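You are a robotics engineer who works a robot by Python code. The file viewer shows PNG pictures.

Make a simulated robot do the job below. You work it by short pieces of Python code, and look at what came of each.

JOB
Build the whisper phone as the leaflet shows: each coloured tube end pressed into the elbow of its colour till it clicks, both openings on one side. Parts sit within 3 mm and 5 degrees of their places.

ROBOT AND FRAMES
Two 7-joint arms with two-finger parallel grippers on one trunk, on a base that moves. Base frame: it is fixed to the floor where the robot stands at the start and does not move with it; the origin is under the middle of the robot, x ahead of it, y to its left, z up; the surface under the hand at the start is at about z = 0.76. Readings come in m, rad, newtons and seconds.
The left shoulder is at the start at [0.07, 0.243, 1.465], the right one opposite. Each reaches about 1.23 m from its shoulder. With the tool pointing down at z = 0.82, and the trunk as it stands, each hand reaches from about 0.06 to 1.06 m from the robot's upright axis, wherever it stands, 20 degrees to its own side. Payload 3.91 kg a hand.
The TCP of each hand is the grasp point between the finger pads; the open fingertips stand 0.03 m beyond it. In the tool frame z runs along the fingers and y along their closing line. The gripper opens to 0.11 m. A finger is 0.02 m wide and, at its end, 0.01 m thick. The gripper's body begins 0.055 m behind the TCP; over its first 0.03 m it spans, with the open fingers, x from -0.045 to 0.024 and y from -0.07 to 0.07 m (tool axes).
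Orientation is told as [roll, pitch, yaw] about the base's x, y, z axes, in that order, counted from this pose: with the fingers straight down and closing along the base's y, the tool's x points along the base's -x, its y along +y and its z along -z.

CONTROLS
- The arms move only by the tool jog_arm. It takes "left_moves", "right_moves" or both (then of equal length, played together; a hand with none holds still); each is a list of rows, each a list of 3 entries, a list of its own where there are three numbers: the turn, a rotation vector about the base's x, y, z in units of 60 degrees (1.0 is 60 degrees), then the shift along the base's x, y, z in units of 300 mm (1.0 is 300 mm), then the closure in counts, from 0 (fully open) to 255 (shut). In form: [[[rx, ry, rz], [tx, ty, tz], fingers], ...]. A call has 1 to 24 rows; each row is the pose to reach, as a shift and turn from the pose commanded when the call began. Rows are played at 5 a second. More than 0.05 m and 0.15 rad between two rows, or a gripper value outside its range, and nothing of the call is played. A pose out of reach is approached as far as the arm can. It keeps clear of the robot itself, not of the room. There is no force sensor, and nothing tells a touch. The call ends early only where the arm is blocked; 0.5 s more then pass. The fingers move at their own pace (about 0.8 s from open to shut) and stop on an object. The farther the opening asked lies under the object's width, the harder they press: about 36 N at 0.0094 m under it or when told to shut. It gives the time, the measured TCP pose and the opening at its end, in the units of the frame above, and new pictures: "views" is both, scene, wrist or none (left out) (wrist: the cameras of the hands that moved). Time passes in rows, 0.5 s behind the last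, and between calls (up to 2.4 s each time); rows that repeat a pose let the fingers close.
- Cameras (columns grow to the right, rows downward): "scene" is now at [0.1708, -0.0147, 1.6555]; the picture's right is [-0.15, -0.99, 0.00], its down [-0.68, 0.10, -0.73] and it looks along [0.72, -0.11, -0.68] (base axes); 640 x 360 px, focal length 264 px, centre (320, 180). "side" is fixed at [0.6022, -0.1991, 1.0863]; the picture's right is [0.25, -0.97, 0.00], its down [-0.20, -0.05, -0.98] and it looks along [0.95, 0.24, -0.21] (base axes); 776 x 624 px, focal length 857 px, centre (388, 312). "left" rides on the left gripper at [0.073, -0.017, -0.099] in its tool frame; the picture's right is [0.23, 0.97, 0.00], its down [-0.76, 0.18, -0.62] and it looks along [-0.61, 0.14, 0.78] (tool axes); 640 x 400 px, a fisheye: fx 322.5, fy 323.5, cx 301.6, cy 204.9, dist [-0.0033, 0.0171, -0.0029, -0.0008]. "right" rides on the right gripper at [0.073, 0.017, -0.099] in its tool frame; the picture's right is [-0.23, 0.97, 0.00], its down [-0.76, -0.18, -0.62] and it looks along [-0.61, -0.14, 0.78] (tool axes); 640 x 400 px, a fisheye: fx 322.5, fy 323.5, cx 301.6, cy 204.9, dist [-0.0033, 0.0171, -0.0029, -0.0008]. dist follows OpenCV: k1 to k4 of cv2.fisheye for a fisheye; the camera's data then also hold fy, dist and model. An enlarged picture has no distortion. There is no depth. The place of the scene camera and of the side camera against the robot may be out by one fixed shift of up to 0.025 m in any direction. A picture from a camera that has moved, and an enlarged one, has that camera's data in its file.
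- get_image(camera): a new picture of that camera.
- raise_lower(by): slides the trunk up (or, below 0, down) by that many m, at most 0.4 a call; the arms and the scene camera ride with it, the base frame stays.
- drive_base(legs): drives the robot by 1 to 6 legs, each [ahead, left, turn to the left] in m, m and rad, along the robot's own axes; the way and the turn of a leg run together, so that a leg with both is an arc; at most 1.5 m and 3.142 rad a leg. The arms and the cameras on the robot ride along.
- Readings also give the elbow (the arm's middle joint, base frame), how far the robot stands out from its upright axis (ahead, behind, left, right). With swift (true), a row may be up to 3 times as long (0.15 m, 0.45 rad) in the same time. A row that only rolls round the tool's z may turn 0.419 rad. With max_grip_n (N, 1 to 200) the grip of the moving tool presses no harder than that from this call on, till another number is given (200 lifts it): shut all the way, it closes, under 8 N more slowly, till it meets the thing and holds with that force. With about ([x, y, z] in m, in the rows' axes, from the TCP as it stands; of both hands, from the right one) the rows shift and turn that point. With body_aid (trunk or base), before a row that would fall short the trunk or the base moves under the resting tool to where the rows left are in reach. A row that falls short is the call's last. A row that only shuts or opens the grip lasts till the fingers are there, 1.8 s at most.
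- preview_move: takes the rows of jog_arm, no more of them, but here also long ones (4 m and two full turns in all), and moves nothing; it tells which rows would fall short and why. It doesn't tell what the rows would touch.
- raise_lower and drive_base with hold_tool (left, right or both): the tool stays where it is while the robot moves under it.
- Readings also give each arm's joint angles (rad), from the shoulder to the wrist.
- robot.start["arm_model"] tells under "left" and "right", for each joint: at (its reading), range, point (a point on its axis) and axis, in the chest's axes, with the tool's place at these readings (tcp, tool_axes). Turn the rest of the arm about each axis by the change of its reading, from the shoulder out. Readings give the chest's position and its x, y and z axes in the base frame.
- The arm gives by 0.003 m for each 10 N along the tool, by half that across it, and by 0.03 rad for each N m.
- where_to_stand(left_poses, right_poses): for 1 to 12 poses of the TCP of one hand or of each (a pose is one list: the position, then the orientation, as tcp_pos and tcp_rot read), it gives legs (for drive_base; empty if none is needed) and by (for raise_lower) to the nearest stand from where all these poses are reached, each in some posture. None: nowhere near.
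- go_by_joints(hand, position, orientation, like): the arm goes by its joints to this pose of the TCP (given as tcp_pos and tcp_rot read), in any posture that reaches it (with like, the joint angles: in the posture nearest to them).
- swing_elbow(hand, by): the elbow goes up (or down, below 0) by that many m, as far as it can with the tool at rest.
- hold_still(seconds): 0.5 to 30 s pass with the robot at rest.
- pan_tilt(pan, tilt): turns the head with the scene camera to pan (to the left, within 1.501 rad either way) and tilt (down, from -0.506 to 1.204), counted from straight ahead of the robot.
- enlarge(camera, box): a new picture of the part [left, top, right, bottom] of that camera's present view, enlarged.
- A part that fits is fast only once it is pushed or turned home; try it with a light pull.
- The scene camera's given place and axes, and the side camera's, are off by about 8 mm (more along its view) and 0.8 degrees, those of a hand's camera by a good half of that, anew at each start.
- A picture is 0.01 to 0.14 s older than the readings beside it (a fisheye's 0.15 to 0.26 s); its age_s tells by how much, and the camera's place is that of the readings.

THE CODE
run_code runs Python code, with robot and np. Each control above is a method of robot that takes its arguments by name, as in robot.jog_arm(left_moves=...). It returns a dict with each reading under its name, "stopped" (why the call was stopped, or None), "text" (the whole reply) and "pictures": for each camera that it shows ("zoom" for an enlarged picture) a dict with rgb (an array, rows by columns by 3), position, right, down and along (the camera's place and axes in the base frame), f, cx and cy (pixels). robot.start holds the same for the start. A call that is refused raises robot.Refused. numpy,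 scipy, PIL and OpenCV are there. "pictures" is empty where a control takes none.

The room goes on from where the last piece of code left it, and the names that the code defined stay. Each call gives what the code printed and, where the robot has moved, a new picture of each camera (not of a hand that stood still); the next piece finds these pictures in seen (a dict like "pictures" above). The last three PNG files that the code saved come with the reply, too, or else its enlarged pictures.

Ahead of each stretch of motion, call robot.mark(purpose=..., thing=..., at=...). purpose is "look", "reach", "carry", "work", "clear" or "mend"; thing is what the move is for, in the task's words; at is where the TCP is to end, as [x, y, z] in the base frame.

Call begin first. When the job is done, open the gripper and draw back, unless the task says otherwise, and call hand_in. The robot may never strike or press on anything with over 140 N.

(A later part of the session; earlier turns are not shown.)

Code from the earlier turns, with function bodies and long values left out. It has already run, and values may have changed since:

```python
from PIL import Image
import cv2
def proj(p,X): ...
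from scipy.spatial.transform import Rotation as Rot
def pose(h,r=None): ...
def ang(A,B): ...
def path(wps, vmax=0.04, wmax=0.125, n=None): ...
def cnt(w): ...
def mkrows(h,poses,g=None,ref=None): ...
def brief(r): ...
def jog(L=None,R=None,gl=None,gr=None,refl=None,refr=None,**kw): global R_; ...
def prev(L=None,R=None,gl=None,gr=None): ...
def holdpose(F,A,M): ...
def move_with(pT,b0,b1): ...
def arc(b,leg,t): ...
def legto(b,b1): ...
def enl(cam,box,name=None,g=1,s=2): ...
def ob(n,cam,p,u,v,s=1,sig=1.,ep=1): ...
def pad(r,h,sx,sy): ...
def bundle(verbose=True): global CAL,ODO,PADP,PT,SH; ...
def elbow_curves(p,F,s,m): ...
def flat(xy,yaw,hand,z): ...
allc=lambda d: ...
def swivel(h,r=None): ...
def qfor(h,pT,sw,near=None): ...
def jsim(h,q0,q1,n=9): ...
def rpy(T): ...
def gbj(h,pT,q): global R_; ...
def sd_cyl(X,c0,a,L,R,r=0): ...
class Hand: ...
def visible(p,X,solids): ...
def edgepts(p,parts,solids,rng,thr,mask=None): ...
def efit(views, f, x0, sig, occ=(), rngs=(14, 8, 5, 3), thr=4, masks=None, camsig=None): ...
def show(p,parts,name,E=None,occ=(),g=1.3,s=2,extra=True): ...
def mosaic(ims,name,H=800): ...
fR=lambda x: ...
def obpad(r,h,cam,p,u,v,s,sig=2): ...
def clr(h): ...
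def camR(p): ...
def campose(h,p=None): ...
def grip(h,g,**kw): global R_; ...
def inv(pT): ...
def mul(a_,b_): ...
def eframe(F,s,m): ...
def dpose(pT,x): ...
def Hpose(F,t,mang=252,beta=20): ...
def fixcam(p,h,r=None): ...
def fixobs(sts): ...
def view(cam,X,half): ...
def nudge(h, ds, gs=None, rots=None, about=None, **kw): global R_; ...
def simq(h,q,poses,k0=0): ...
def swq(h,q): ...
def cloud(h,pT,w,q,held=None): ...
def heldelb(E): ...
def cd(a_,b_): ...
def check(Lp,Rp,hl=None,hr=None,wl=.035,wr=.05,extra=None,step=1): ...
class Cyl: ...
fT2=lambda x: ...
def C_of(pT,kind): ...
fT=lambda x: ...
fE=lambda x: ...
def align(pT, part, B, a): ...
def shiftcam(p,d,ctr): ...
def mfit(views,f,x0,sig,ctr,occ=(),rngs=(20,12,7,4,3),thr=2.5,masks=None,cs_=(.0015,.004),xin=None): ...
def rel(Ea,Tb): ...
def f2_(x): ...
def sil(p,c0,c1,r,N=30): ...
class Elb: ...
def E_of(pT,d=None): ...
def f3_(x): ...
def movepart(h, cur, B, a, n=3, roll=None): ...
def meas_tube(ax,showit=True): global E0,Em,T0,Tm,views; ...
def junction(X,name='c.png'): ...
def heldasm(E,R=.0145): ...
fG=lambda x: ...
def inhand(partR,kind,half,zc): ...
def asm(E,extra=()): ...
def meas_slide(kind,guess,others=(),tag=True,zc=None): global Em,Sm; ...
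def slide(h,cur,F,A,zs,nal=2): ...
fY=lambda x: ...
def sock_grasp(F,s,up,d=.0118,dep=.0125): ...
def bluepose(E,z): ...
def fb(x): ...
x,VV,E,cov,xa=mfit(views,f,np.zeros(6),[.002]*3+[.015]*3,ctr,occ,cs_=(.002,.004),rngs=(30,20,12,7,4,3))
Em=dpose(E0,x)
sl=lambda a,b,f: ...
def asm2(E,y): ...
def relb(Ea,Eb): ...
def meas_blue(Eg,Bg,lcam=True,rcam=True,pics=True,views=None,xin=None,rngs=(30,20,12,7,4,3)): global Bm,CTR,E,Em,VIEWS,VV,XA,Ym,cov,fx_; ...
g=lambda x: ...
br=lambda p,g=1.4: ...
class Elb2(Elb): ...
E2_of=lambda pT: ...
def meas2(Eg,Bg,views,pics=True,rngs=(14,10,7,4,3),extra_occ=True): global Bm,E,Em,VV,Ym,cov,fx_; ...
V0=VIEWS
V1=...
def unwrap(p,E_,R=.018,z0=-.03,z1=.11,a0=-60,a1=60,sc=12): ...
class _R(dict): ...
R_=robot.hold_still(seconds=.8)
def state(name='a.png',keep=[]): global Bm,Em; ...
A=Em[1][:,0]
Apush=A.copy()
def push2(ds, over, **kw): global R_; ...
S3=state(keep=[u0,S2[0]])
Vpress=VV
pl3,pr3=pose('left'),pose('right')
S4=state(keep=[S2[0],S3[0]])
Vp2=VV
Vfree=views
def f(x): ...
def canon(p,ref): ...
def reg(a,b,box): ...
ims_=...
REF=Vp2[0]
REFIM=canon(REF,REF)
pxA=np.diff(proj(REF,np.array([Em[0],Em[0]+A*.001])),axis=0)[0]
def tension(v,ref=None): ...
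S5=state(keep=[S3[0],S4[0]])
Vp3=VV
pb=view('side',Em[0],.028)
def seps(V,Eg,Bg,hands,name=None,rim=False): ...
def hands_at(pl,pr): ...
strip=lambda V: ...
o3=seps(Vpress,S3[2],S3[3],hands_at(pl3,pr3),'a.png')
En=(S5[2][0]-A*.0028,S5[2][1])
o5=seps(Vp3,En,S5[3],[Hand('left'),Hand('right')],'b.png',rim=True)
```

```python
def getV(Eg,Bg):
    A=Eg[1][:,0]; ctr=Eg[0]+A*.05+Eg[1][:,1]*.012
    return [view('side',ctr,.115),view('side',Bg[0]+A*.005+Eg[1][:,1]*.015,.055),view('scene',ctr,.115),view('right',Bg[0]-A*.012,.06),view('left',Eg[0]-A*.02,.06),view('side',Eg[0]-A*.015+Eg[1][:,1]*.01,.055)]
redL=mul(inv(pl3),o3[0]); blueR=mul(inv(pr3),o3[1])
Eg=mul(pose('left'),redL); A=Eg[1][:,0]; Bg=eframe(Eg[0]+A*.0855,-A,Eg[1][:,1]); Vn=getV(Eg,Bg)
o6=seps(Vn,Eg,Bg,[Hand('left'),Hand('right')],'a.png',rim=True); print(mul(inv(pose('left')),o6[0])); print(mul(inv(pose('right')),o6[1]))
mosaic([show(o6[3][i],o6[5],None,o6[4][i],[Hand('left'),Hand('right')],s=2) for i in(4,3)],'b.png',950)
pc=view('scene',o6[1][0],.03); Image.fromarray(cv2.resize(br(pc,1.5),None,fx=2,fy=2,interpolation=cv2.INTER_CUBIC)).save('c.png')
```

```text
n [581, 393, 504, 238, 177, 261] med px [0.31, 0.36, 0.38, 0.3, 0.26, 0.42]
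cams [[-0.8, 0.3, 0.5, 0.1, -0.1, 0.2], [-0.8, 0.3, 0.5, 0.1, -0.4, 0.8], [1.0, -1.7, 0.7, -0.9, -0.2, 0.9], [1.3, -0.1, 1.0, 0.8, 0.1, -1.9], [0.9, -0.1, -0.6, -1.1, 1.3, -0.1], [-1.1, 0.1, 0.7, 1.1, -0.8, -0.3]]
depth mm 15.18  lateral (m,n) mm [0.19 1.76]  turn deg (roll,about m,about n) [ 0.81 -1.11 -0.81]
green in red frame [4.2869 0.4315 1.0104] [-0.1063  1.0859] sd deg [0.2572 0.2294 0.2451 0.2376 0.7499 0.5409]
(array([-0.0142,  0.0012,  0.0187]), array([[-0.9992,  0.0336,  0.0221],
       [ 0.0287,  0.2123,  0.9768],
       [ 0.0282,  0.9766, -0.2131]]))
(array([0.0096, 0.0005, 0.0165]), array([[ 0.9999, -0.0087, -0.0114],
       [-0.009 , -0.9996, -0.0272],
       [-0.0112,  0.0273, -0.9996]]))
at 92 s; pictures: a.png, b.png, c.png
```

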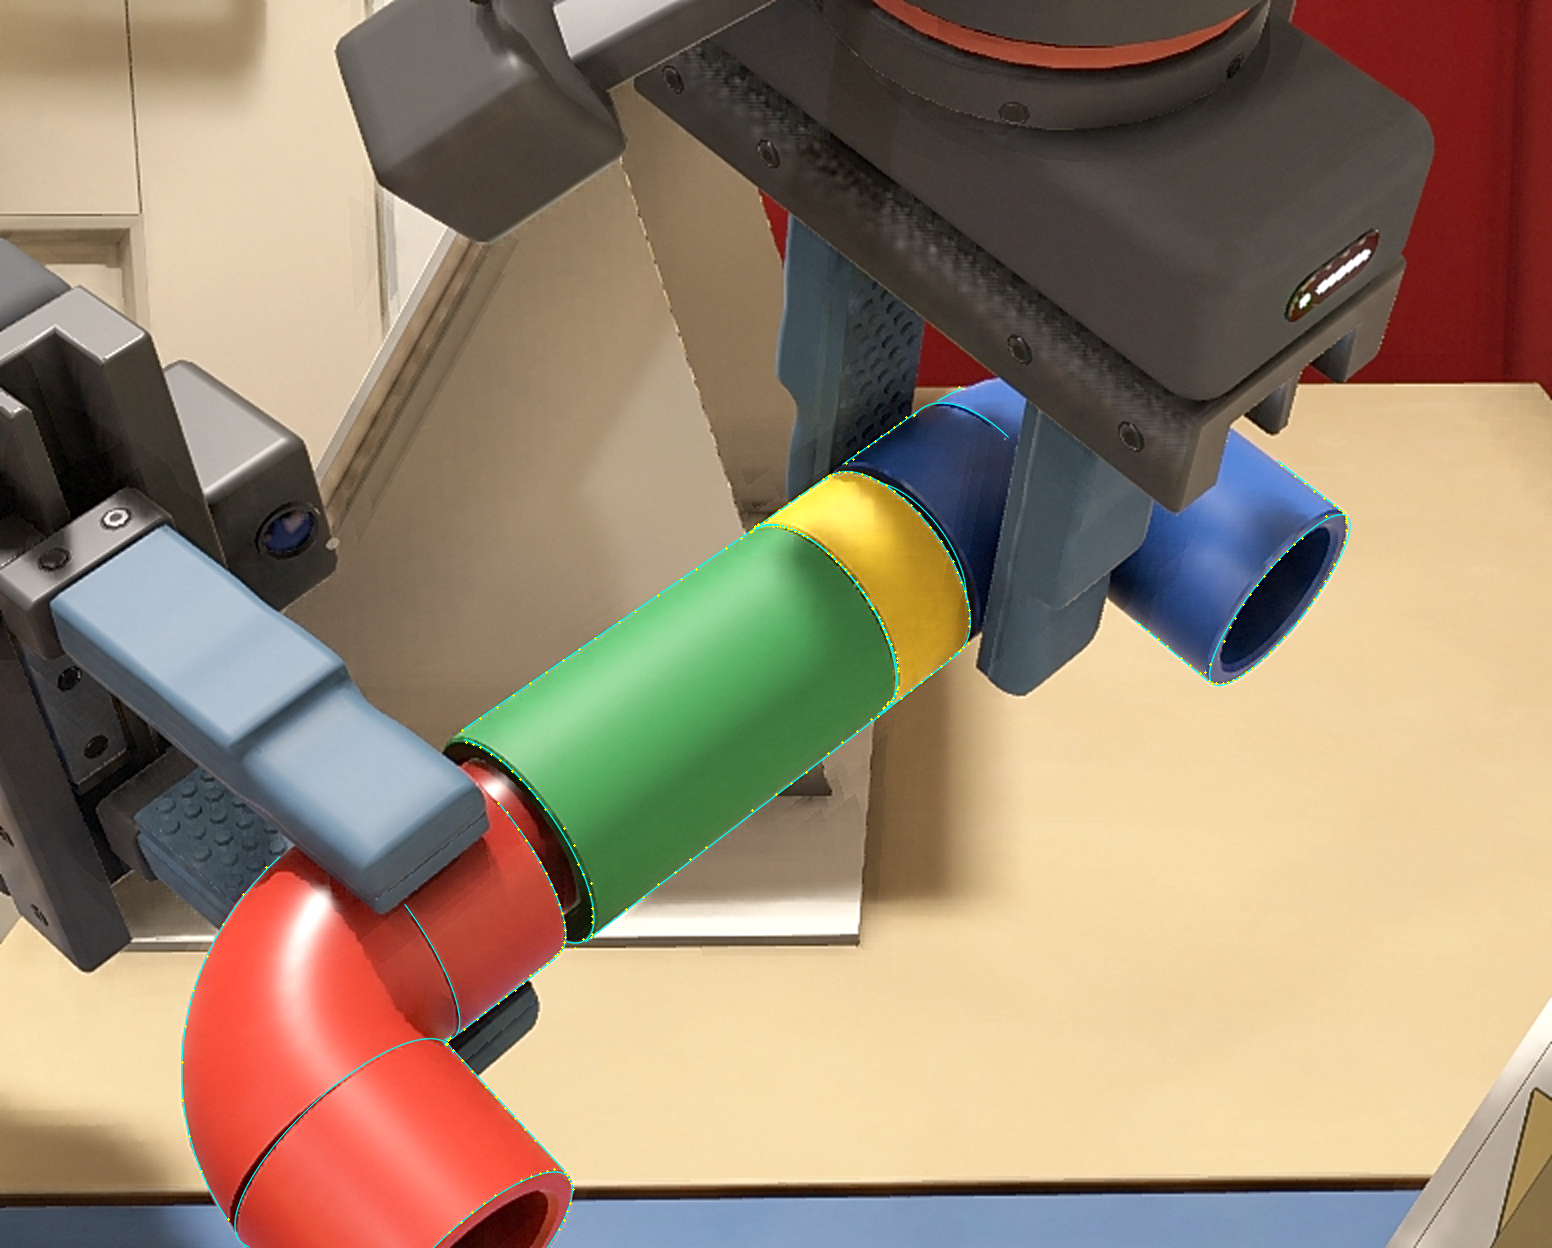

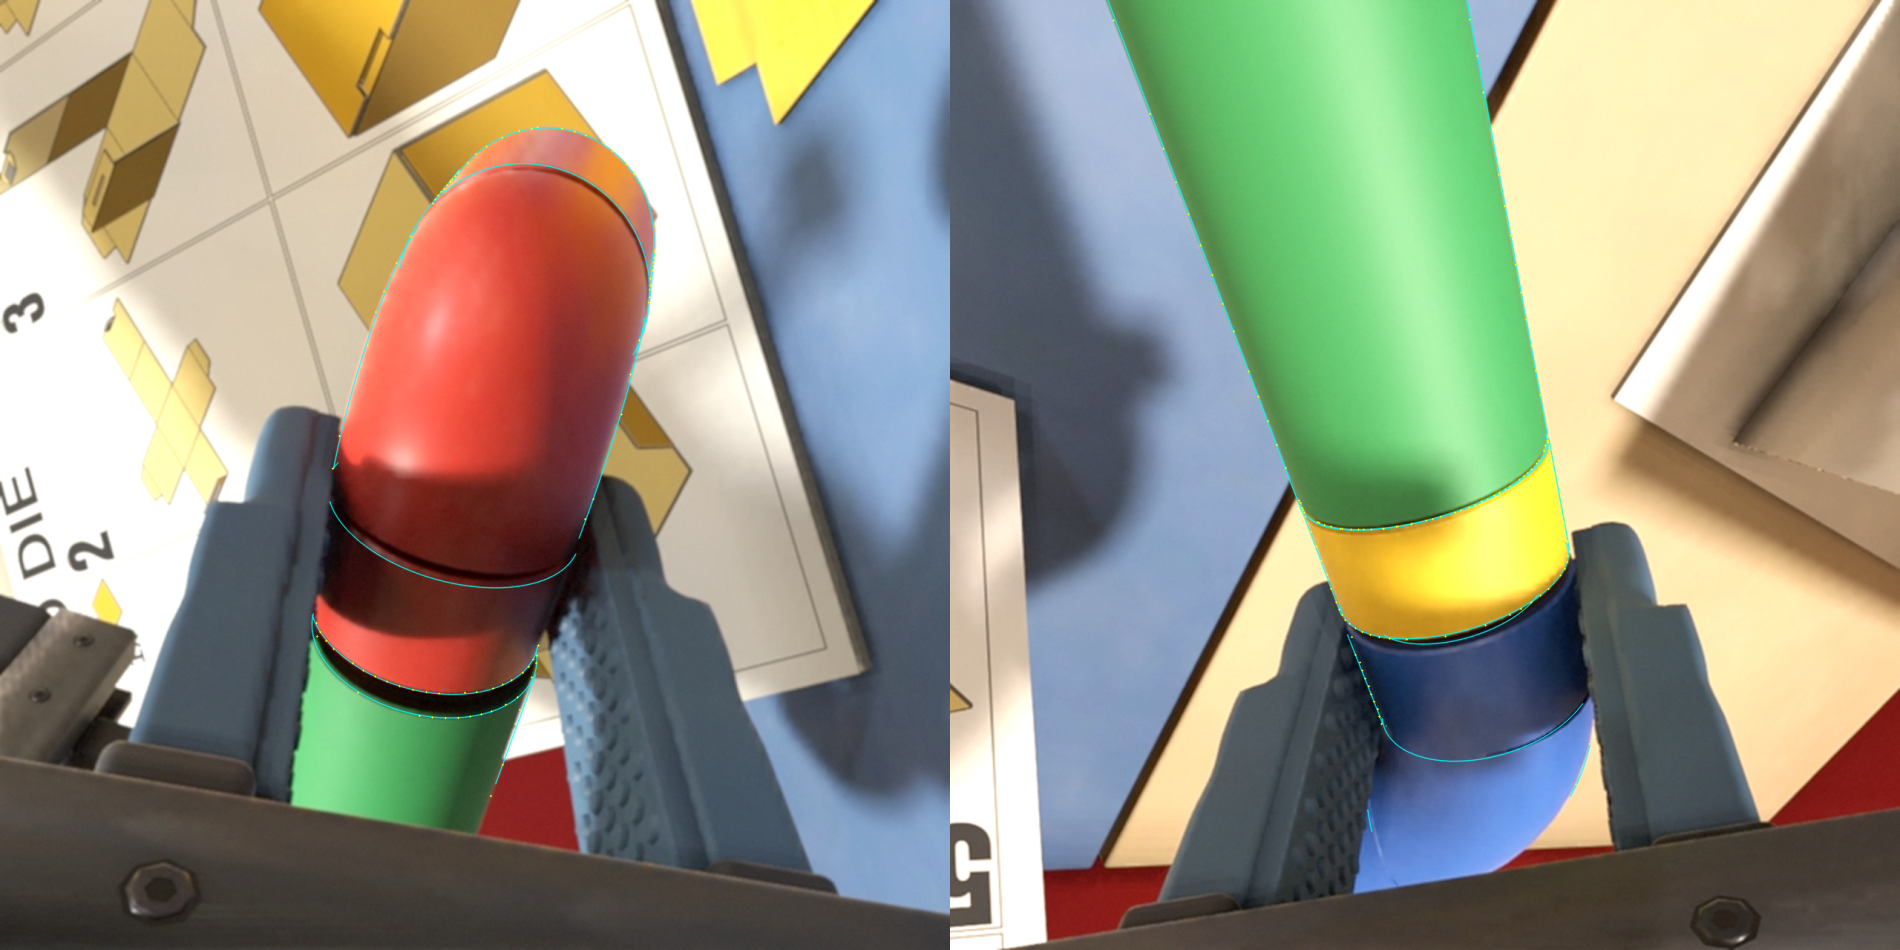

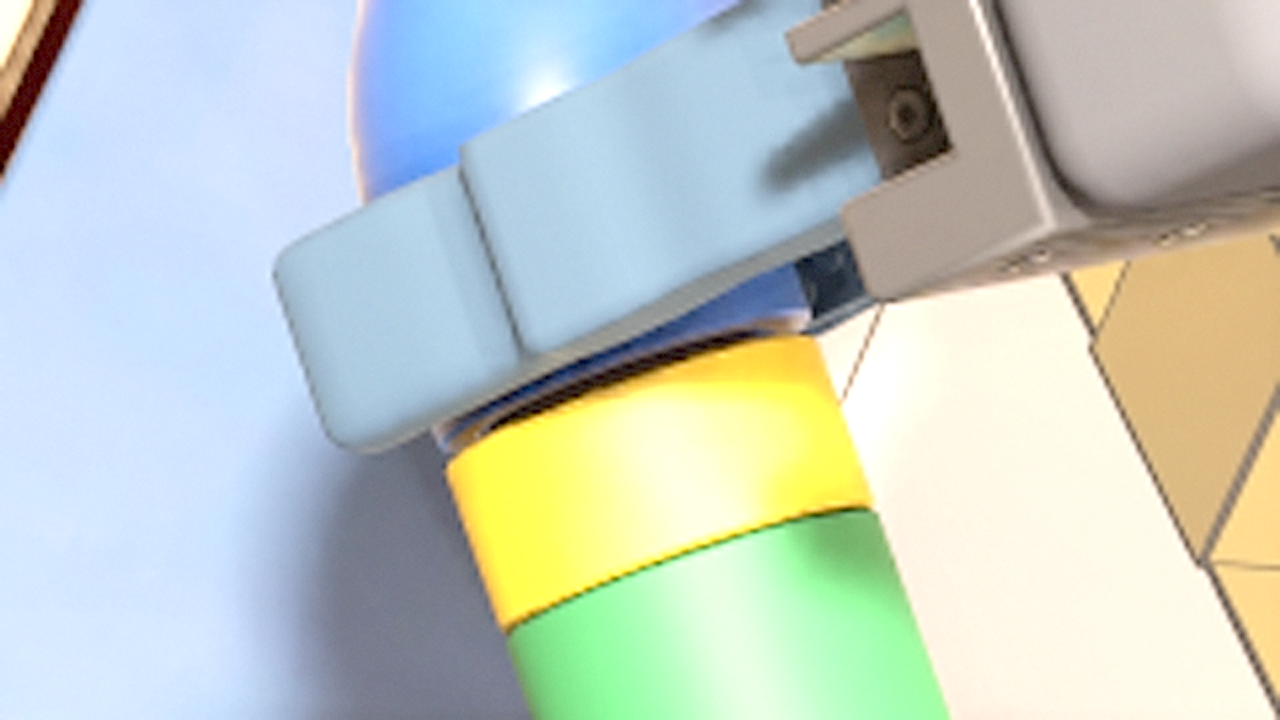

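```python
Ee,Bb=o6[0],o6[1]; A,M,N=Ee[1].T; Apush=A.copy()
wc=np.radians(-.6)*A+np.radians(1.05)*M; latc=-(M*.0001+N*.0017)
def push3(ds,over,fr=None,wc=np.zeros(3),latc=np.zeros(3),**kw):
    global R_
    rl=[];rr=[]; p,T=pose('right'); fr=fr if fr is not None else np.zeros(len(ds)); Bf=mul((p,T),blueR)[0]
    for d,o,f_ in zip(ds,over,fr):
        F=o/.0003
        wr=-.03*np.cross(T[:,2]*.017,Apush*F); wl=-.03*np.cross(pose('left')[1][:,2]*.018,-Apush*F)
        sh=-Apush*d+latc*f_+Rot.from_rotvec(wc*f_).apply(p-Bf)-(p-Bf)
        rr.append([((wr+wc*f_)/(np.pi/3)).tolist(),(sh/.3).tolist(),255]); rl.append([(wl/(np.pi/3)).tolist(),[0,0,0],255])
    R_=robot.jog_arm(left_moves=rl,right_moves=rr,**kw); brief(R_)
def quick(name=None,keep=[],hands=None):
    # seam-to-seam length and the left finger's shift, from the fixed side camera
    global LAST
    Eg=mul(pose('left'),redL); A=Eg[1][:,0]; Bg=mul(pose('right'),blueR); Bg=eframe(Eg[0]+A*((Bg[0]-Eg[0])@A),-A,Eg[1][:,1]); V=getV(Eg,Bg)
    o=seps(V,Eg,Bg,[Hand('left'),Hand('right')]); tension(V[0]); LAST=(V,o)
    u=unwrap(o[3][0],o[0]); im=np.vstack(keep+[u])
    for z in range(-30,110,5):
        X=int((z+30)*12)
        for y in range(0,len(im),240): cv2.line(im,(X,y+110),(X,y+130),(255,255,255),1)
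        cv2.putText(im,str(z),(X+2,14),0,.45,(255,255,255),1)
    if name: Image.fromarray(im).save(name)
    return u,V,o
redL=mul(inv(pose('left')),Ee); blueR=mul(inv(pose('right')),Bb)
ds=np.array([1.8,3.8,5.8,7.8,9.8,11.3,11.3,11.3])*1e-3; over=np.maximum(0,ds-.005); OVER=over[-1]
robot.mark(purpose='work',thing='both tube ends pressed home till they click',at=[float(x) for x in pose('right')[0]-A*.008])
push3(ds,over,fr=[.5,1,1,1,1,1,1,1],wc=wc,latc=latc)
Q1=quick('a.png',[S3[0]])
```

```text
t 93.7 stopped None
left uvz [ 0.9167 -0.2514  0.8969] rot [-1.292, -0.368, -0.546] w 0.0345 q [0.239, 0.218, -1.241, 1.773, 0.777, -0.367, 0.689] elb [1.2671 0.3349 0.951 ]
right uvz [ 0.9629 -0.3416  0.9393] rot [0.482, -0.346, -0.57] w 0.035 q [1.073, 1.37, -1.878, 2.161, 0.99, -0.419, 0.871] elb [ 0.4501 -0.3848  1.389 ]
n [524, 374, 401, 224, 138, 201] med px [0.3, 0.38, 0.23, 0.26, 0.28, 0.35]
cams [[-0.9, 0.5, 0.8, 0.3, -0.4, -0.1], [-0.1, 0.6, 0.5, 0.4, 0.3, 0.8], [1.1, -1.0, 1.3, -0.6, -0.6, 0.5], [2.1, 1.7, 0.5, 0.8, 0.4, -1.4], [0.9, -0.7, -0.7, -1.2, 1.2, 0.2], [-1.0, 0.4, 0.8, 0.6, -0.8, -0.3]]
depth mm 19.70  lateral (m,n) mm [0.44 1.15]  turn deg (roll,about m,about n) [ 0.36 -1.64 -0.78]
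green in red frame [-0.3768  0.4439  0.7265] [0.2142 0.9223] sd deg [0.3768 0.3781 0.4085 0.2392 0.7944 0.5646]
lfinger [-10.08   5.7 ] along -3.48; red [-9.43  5.87] along -3.35; blue [-11.23   5.39] along -3.70; rfinger [-12.89   7.07] along -4.41
at 94 s; pictures: scene, right, side, a.png
```

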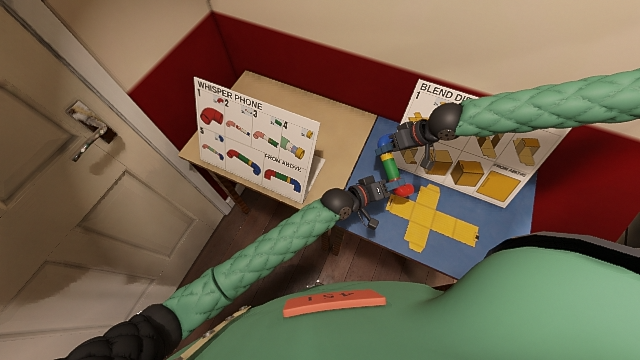

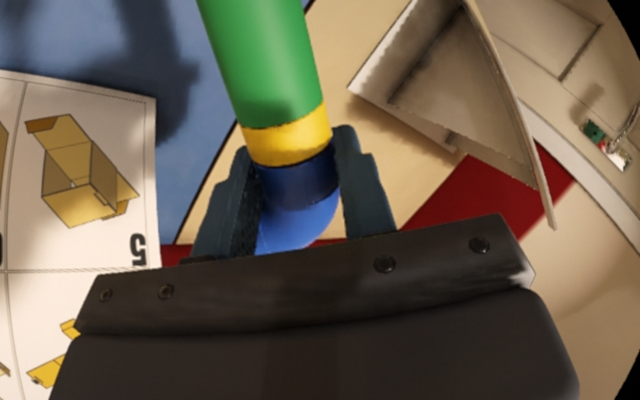

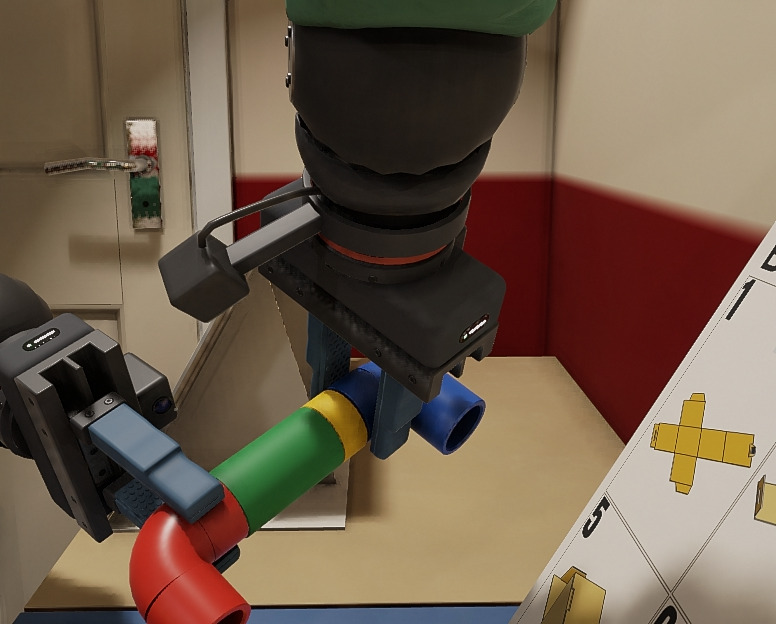

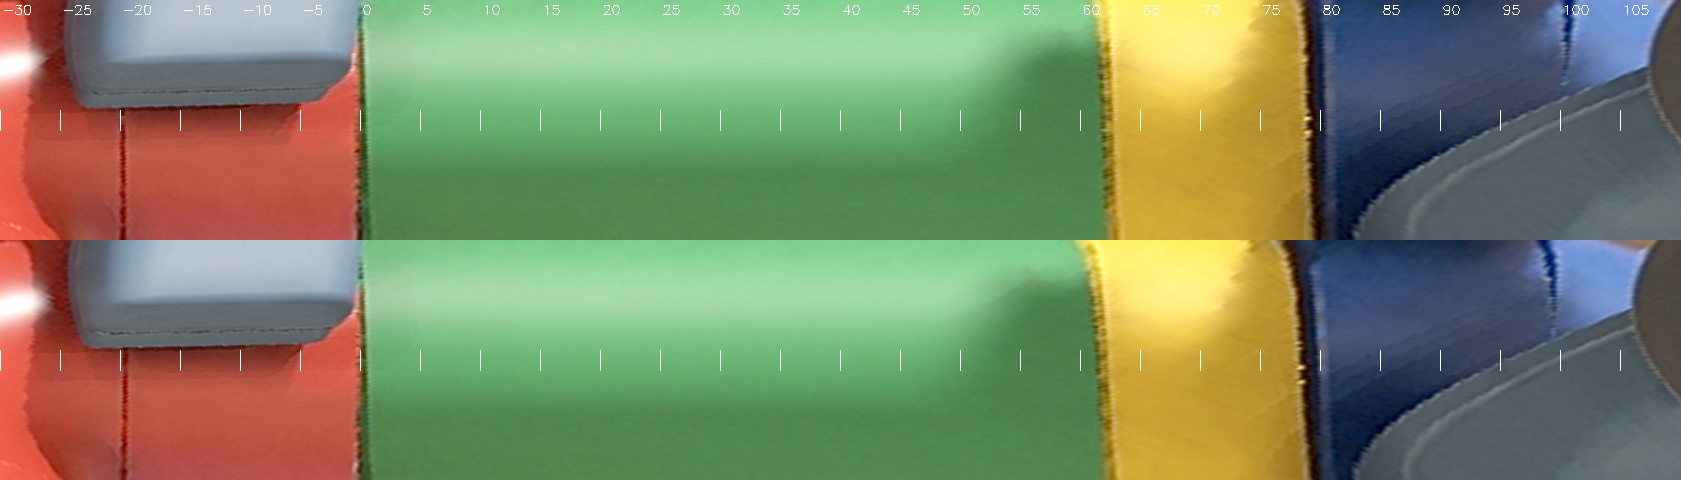

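```python
ds=-np.array([2.8,5.2,6.6,7.3,7.9,7.9,7.9])*1e-3; over=np.maximum(ds,-OVER)
robot.mark(purpose='work',thing='light pull on the blue elbow',at=[float(x) for x in pose('right')[0]+Apush*.004])
push3(ds,over)
Q2=quick('a.png',[Q1[0]])
pb=view('side',Q2[2][0][0],.028); Image.fromarray(br(pb,1.3)).save('b.png')
```

```text
t 95.5 stopped None
left uvz [ 0.9176 -0.2544  0.8969] rot [-1.291, -0.374, -0.554] w 0.0345 q [0.255, 0.222, -1.25, 1.77, 0.791, -0.365, 0.684] elb [1.2768 0.3311 0.9562]
right uvz [ 0.9685 -0.3444  0.9431] rot [0.483, -0.35, -0.577] w 0.035 q [1.077, 1.367, -1.871, 2.157, 0.998, -0.421, 0.867] elb [ 0.4526 -0.3863  1.3869]
n [527, 359, 424, 209, 142, 213] med px [0.49, 0.48, 0.52, 0.46, 0.32, 0.33]
cams [[0.4, 0.4, 0.3, -0.2, 0.7, 0.9], [-1.2, 0.1, 0.8, -0.3, -0.7, 0.3], [1.7, -2.6, 0.6, -0.2, 0.6, 0.8], [0.0, -0.8, -1.0, -0.2, -0.2, 0.2], [2.5, 0.9, 0.9, -0.5, 0.5, -0.8], [-1.1, -0.8, 1.5, 1.5, -0.4, -1.2]]
depth mm 17.75  lateral (m,n) mm [ 0.88 -0.21]  turn deg (roll,about m,about n) [ 0.32 -1.19 -1.17]
green in red frame [1.513  0.5976 0.7335] [ 0.1886 -0.2792] sd deg [0.3708 0.3768 0.3918 0.2311 0.7014 0.4904]
lfinger [-2.1   0.83] along -0.66; red [-2.02  0.77] along -0.63; blue [ 1.73 -4.48] along 1.21; rfinger [ 0.95 -3.17] along 0.79
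at 96 s; pictures: scene, right, side, a.png, b.png
```

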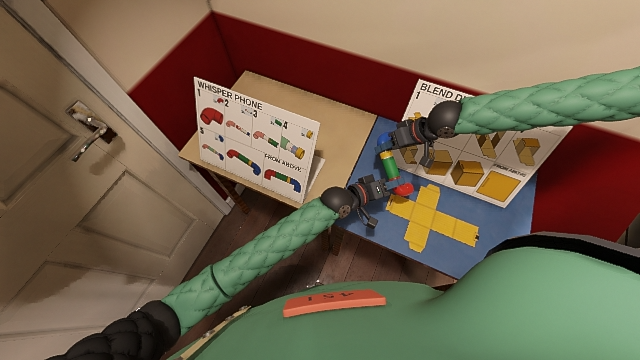

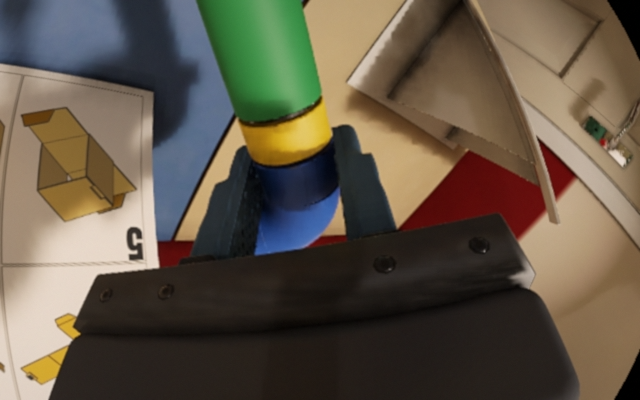

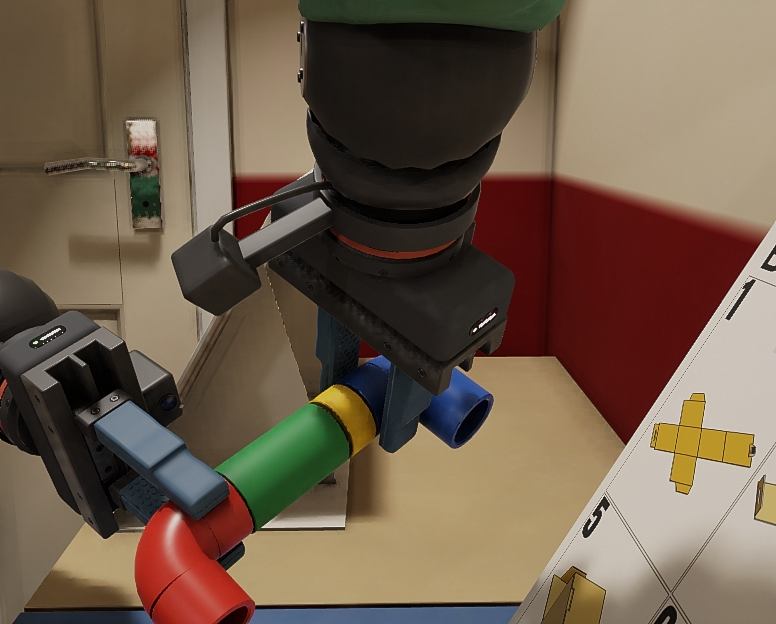

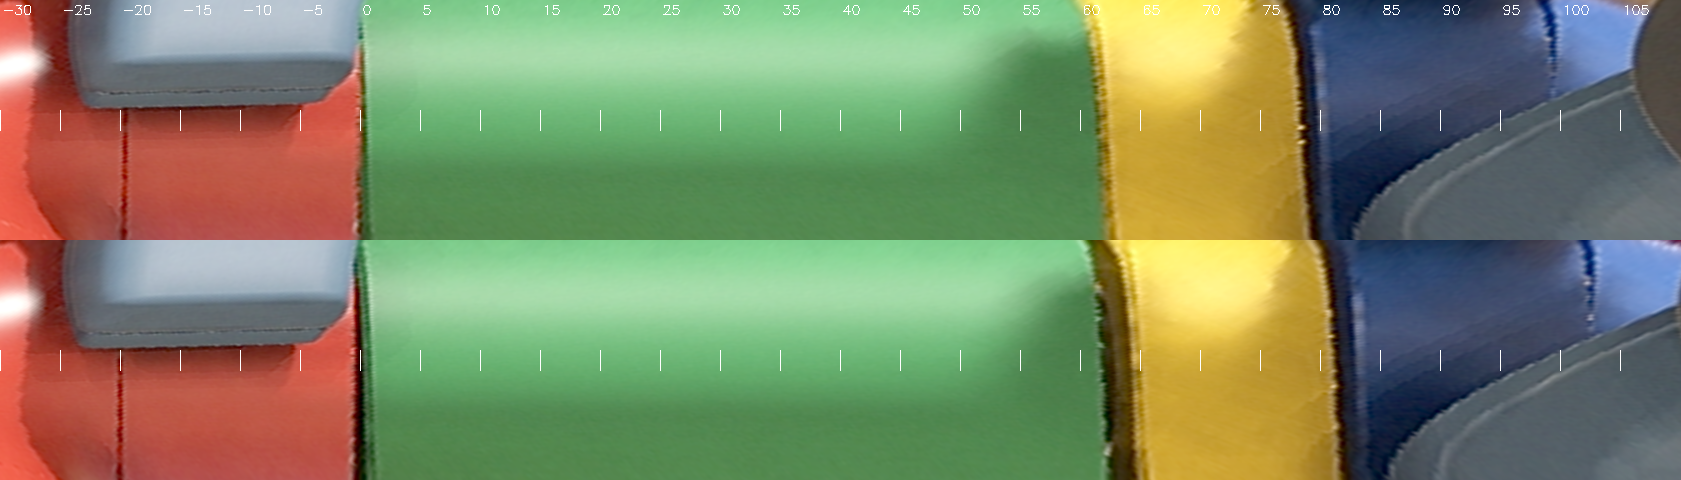

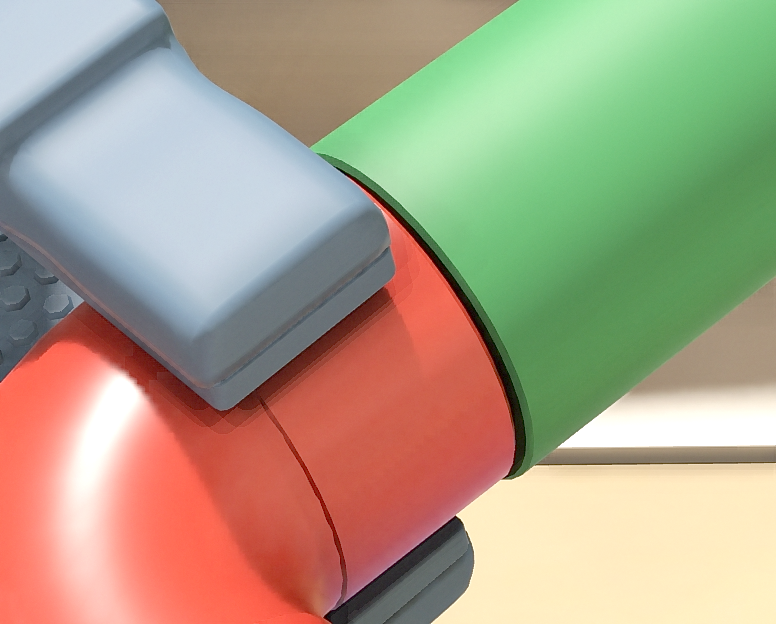

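```python
print(R_['chest position'],R_['trunk travel left (down, up)'],R_['robot x, y, heading'])
ims={k:canon(v,REF) for k,v in dict(free=Vfree[0],push16=V0[0],pull_mid=V1[0],push40=Vpress[0],ref=Vp2[0],ref3=Vp3[0],push22=Q1[1][0],now=Q2[1][0]).items()}
for k,im in ims.items():
    print(k.ljust(9),*['%s %s'%(nm,np.array(reg(REFIM,im,b))) for nm,b in dict(finger=(130,350,250,460),knuckle=(40,240,110,310),cam=(120,200,180,290),red=(120,480,280,590),rbody=(480,120,680,250),blue=(560,255,690,355)).items()])
Image.fromarray(cv2.resize(np.hstack([ims['ref'],ims['now']]),None,fx=1.2,fy=1.2)).save('a.png')
```

```text
[0.7979, 0.4704, 1.4653] [-0.91, 0.03] [0.7965, 0.4834, -0.583]
free      finger [-2.75 -0.92  0.97] knuckle [-2.86 -1.04  0.99] cam [-2.92 -0.88  0.98] red [-0.17 -3.12  0.93] rbody [-318.74   94.03    0.58] blue [-387.51   29.15    0.78]
push16    finger [-8.06  4.74  0.95] knuckle [-7.07  3.17  0.99] cam [-6.82  3.33  0.97] red [-8.32  4.93  0.99] rbody [-14.96   6.17   0.94] blue [-10.76   6.85   0.99]
pull_mid  finger [-0.97 -1.52  0.96] knuckle [-1.59 -1.15  0.98] cam [-1.48 -0.97  0.98] red [-0.51 -1.81  0.99] rbody [-1.95 -2.22  0.96] blue [-0.39 -1.11  1.  ]
push40    finger [-18.47  11.73   0.95] knuckle [-19.18   9.59   0.98] cam [-17.7    9.18   0.94] red [-18.16  12.86   0.99] rbody [-20.91  14.08   0.94] blue [-17.5   13.1    0.99]
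ref       finger [-0.  0.  1.] knuckle [ 0.   -0.01  1.  ] cam [-0.   -0.01  1.  ] red [ 0. -0.  1.] rbody [-0.  0.  1.] blue [0. 0. 1.]
ref3      finger [-0.15  0.05  0.92] knuckle [0.22 0.4  0.98] cam [-0.04  0.35  0.99] red [-0.14  0.79  0.99] rbody [ 6.76 -3.12  0.96] blue [ 5.91 -3.17  1.  ]
push22    finger [-10.08   5.7    0.95] knuckle [-10.66   5.18   0.99] cam [-10.43   5.48   0.96] red [-9.43  5.87  0.99] rbody [-19.82   4.25   0.92] blue [-11.23   5.39   0.99]
now       finger [-2.1   0.83  0.97] knuckle [-2.02  0.73  0.99] cam [-1.3   1.06  0.99] red [-2.02  0.77  0.99] rbody [-5.9  -5.03  0.92] blue [ 1.73 -4.48  0.99]
at 96 s; pictures: a.png
```

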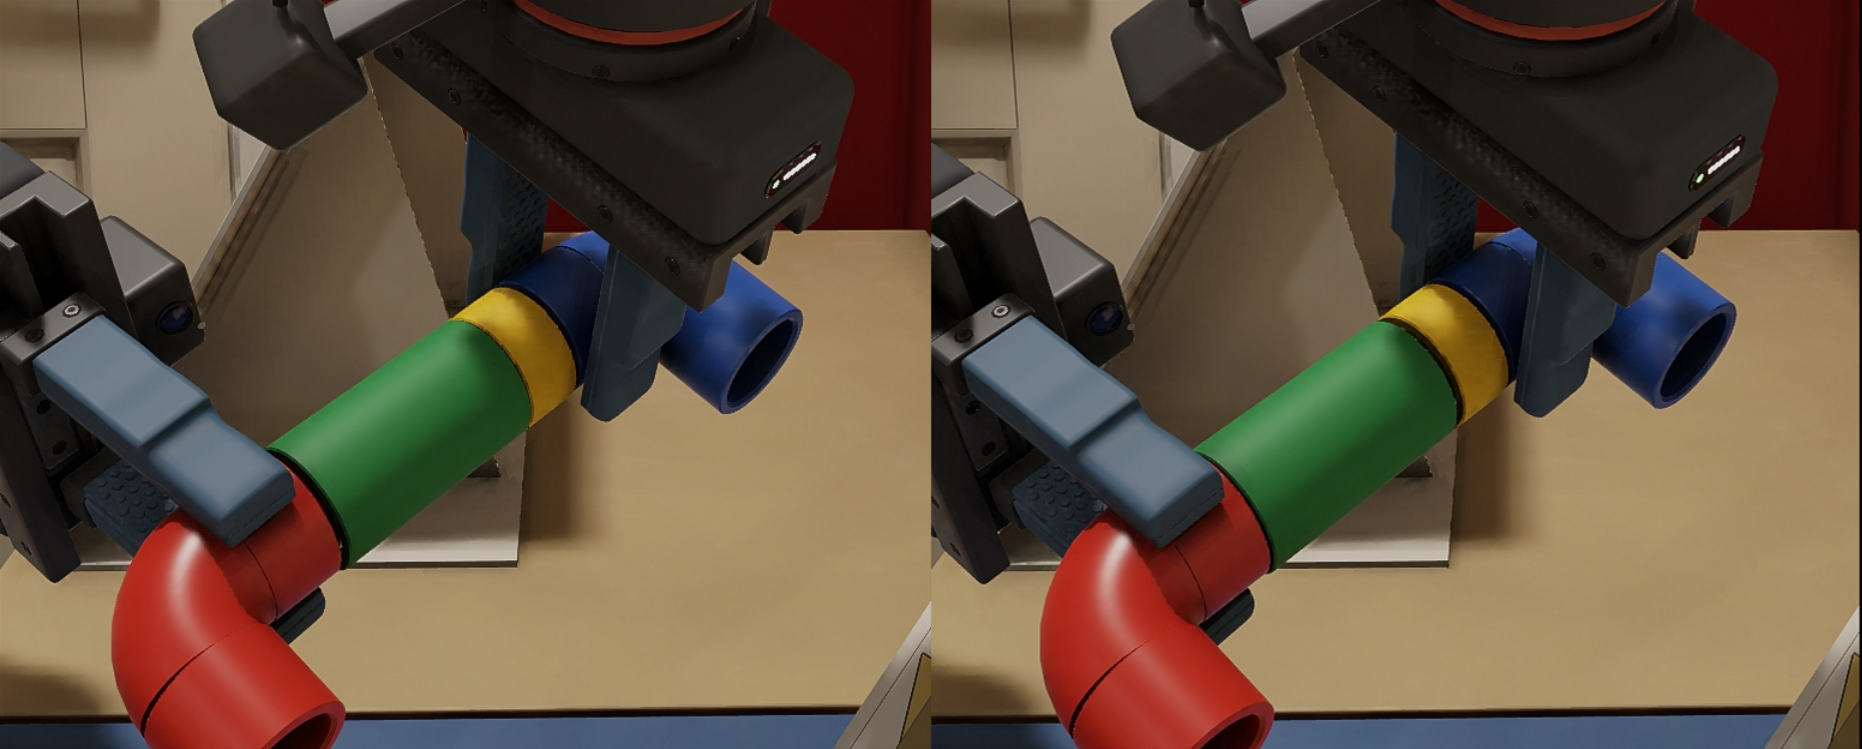

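```python
ds=np.array([1.8,3.8,5.8,7.9,7.9])*1e-3; over=np.maximum(0,ds-.0022); OVER=over[-1]
ds2=np.r_[ds,np.array([5.5,3.5,2.4,1.9,1.45,1.45,1.45])*1e-3]; over2=np.maximum(0,ds2-.0022)
robot.mark(purpose='work',thing='tube ends pressed home, then a light pull',at=[float(x) for x in pose('right')[0]-Apush*.0015])
push3(ds2,over2)
Q3=quick('a.png',[Q1[0],Q2[0]])
pb=view('side',Q3[2][0][0],.028); Image.fromarray(br(pb,1.3)).save('b.png'); pa=view('side',Q3[2][1][0],.028); Image.fromarray(br(pa,1.3)).save('c.png')
```

```text
t 98.0 stopped None
left uvz [ 0.9165 -0.2548  0.8965] rot [-1.287, -0.371, -0.553] w 0.0343 q [0.246, 0.218, -1.243, 1.772, 0.78, -0.372, 0.688] elb [1.2705 0.3309 0.9505]
right uvz [ 0.9652 -0.3433  0.941 ] rot [0.484, -0.349, -0.577] w 0.035 q [1.068, 1.37, -1.866, 2.159, 0.991, -0.419, 0.873] elb [ 0.4501 -0.3841  1.3853]
n [529, 380, 450, 247, 151, 197] med px [0.31, 0.35, 0.42, 0.23, 0.26, 0.29]
cams [[-1.1, -0.0, 0.1, 0.3, 0.3, 0.2], [-1.1, -0.0, 0.0, 0.2, 0.1, 0.6], [0.8, -2.0, 0.3, -1.1, -1.0, 1.1], [1.3, -0.7, -0.1, 0.5, 0.2, -1.1], [1.8, 1.3, 0.5, -0.8, 0.8, -0.5], [-1.4, -0.2, 0.3, 1.0, -0.3, -0.5]]
depth mm 18.27  lateral (m,n) mm [0.73 1.15]  turn deg (roll,about m,about n) [ 0.3  -1.25 -0.69]
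green in red frame [0.9084 0.6387 0.5588] [0.1138 1.147 ] sd deg [0.3561 0.3752 0.3814 0.2381 0.7645 0.5369]
lfinger [-2.7   1.35] along -0.90; red [-2.67  1.89] along -0.99; blue [-1.14 -1.24] along -0.06; rfinger [-2.23 -0.28] along -0.50
at 98 s; pictures: scene, side, a.png, b.png, c.png
```

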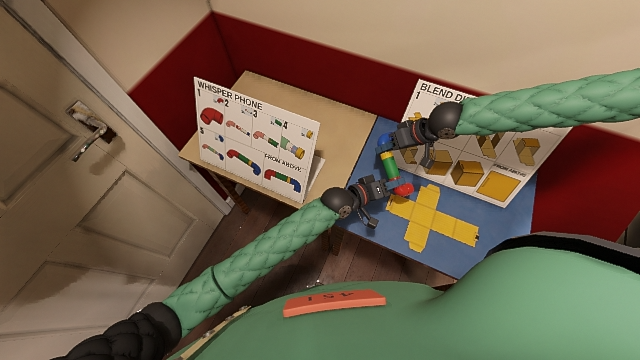

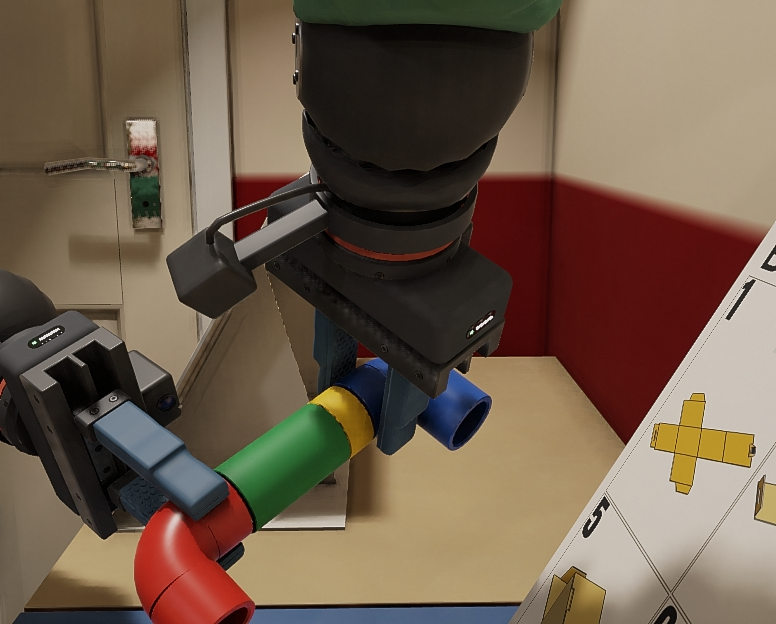

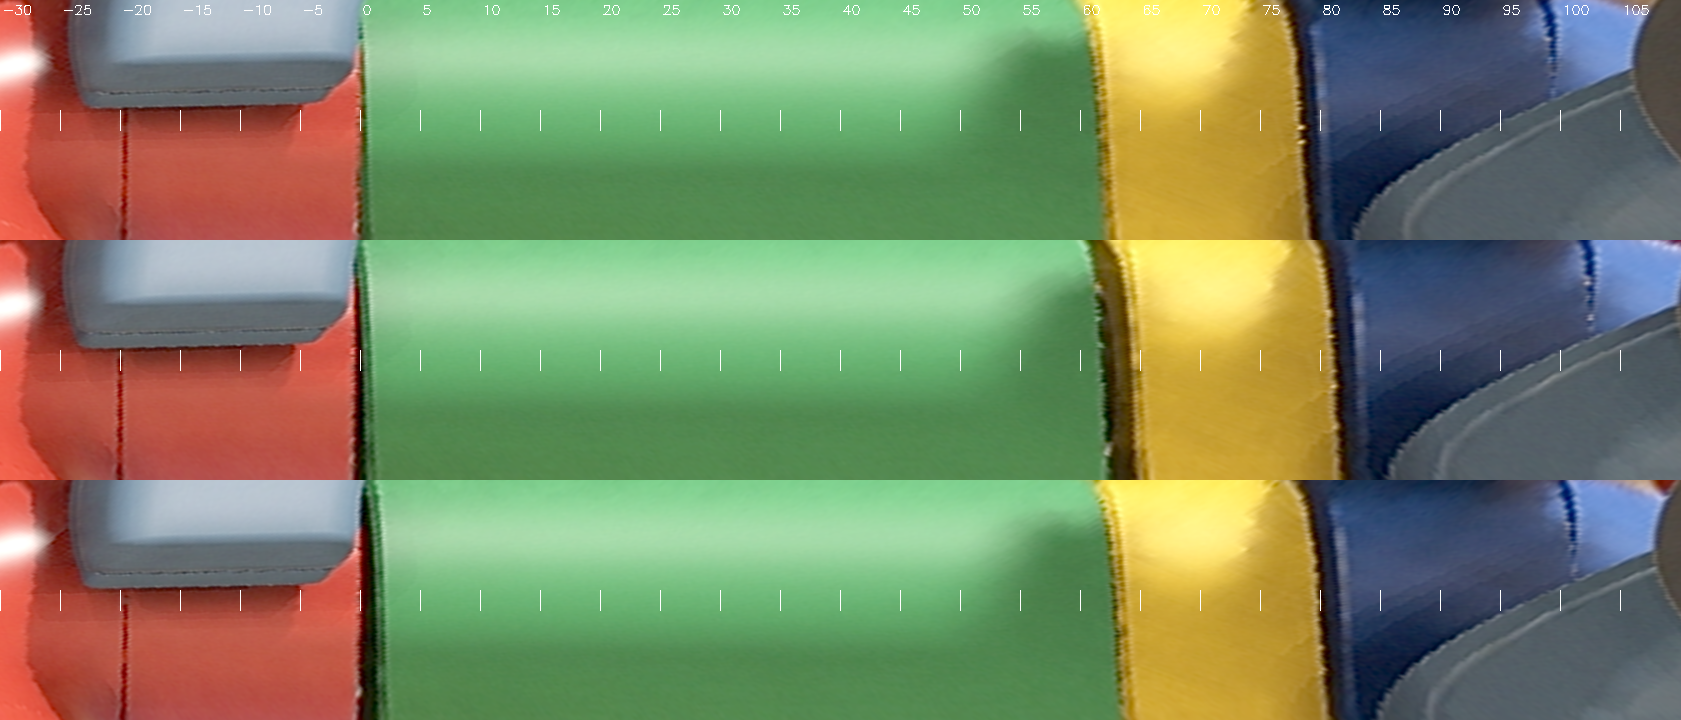

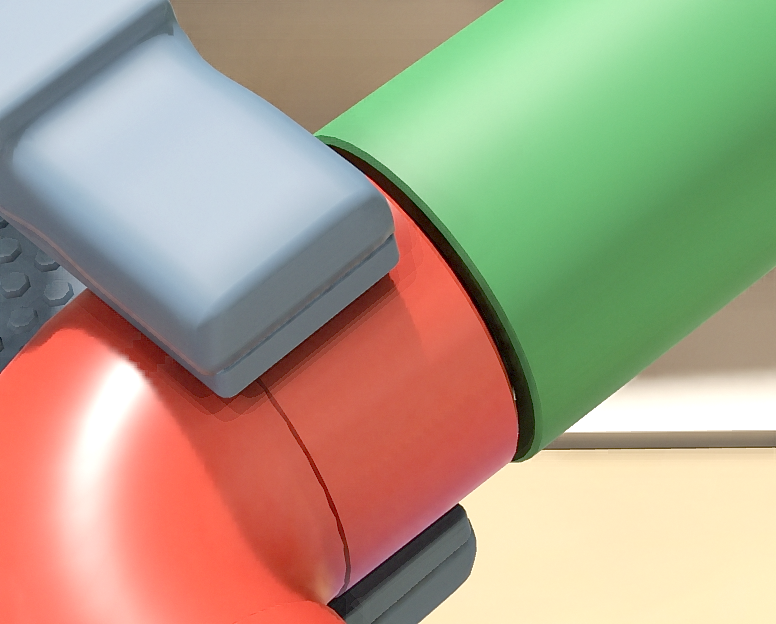

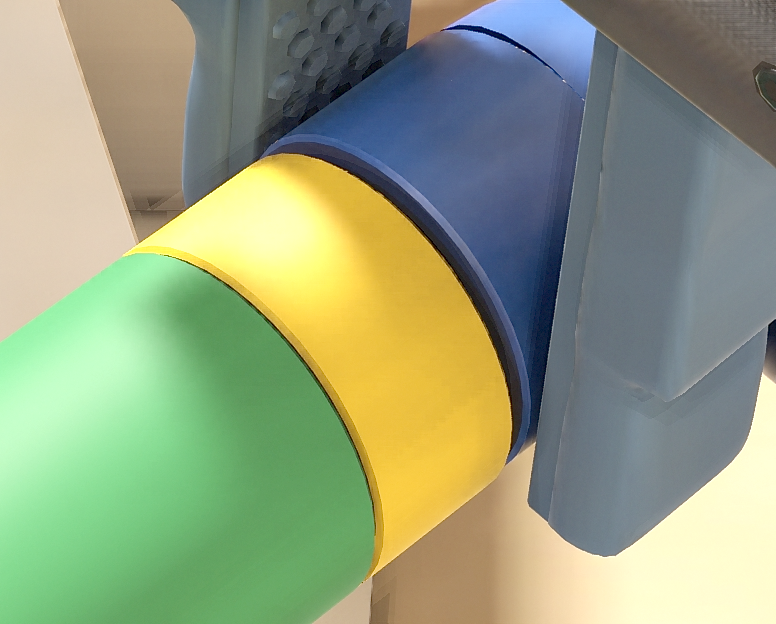

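```python
ds=np.array([3,7,11,14.5,17.5,19.6,19.6,19.6,19.6])*1e-3; over=np.maximum(0,ds-.0016); OVER=over[-1]
robot.mark(purpose='work',thing='both tube ends pressed home till they click',at=[float(x) for x in pose('right')[0]-Apush*.011])
push3(ds,over)
Q4=quick('a.png',[Q1[0],S3[0]])
print('red in left',mul(inv(pose('left')),Q4[2][0])); print('blue in right',mul(inv(pose('right')),Q4[2][1]))
pb=view('side',Q4[2][0][0],.028); Image.fromarray(br(pb,1.3)).save('b.png'); pa=view('side',Q4[2][1][0],.028); Image.fromarray(br(pa,1.3)).save('c.png')
```

```text
t 99.9 stopped None
left uvz [ 0.9125 -0.2482  0.894 ] rot [-1.294, -0.371, -0.541] w 0.0342 q [0.227, 0.218, -1.239, 1.773, 0.764, -0.363, 0.688] elb [1.2662 0.3411 0.9469]
right uvz [ 0.9587 -0.3369  0.9381] rot [0.484, -0.347, -0.567] w 0.0347 q [1.052, 1.379, -1.866, 2.169, 0.976, -0.415, 0.873] elb [ 0.4472 -0.382   1.3893]
n [547, 377, 428, 237, 151, 175] med px [0.32, 0.33, 0.36, 0.22, 0.37, 0.38]
cams [[-0.8, 0.4, 0.3, 0.5, 0.2, 0.3], [-0.3, 0.5, 0.1, 0.3, 0.2, 0.3], [1.4, -0.8, 1.2, -0.8, -0.8, 1.0], [1.1, 1.2, -0.1, 0.7, 0.3, -1.2], [1.2, -0.5, -0.8, -1.6, 1.7, -0.2], [-1.0, 0.3, 0.4, 1.1, -0.9, 0.1]]
depth mm 19.87  lateral (m,n) mm [0.48 0.13]  turn deg (roll,about m,about n) [-0.03 -1.16 -0.79]
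green in red frame [-0.498   0.6741  0.3603] [-0.1246  0.6424] sd deg [0.387  0.3942 0.4214 0.2402 0.7688 0.535 ]
lfinger [-26.97  19.07] along -9.98; red [-26.15  20.96] along -10.11; blue [-21.48  12.98] along -7.56; rfinger [-26.07  16.01] along -9.22
red in left (array([-0.0144,  0.0012,  0.0188]), array([[-0.9993,  0.0376,  0.0091],
       [ 0.0171,  0.22  ,  0.9753],
       [ 0.0347,  0.9748, -0.2205]]))
blue in right (array([0.0093, 0.001 , 0.0179]), array([[ 0.9998, -0.0091, -0.02  ],
       [-0.0096, -0.9997, -0.0236],
       [-0.0198,  0.0238, -0.9995]]))
at 100 s; pictures: scene, right, left, side, a.png, b.png, c.png
```

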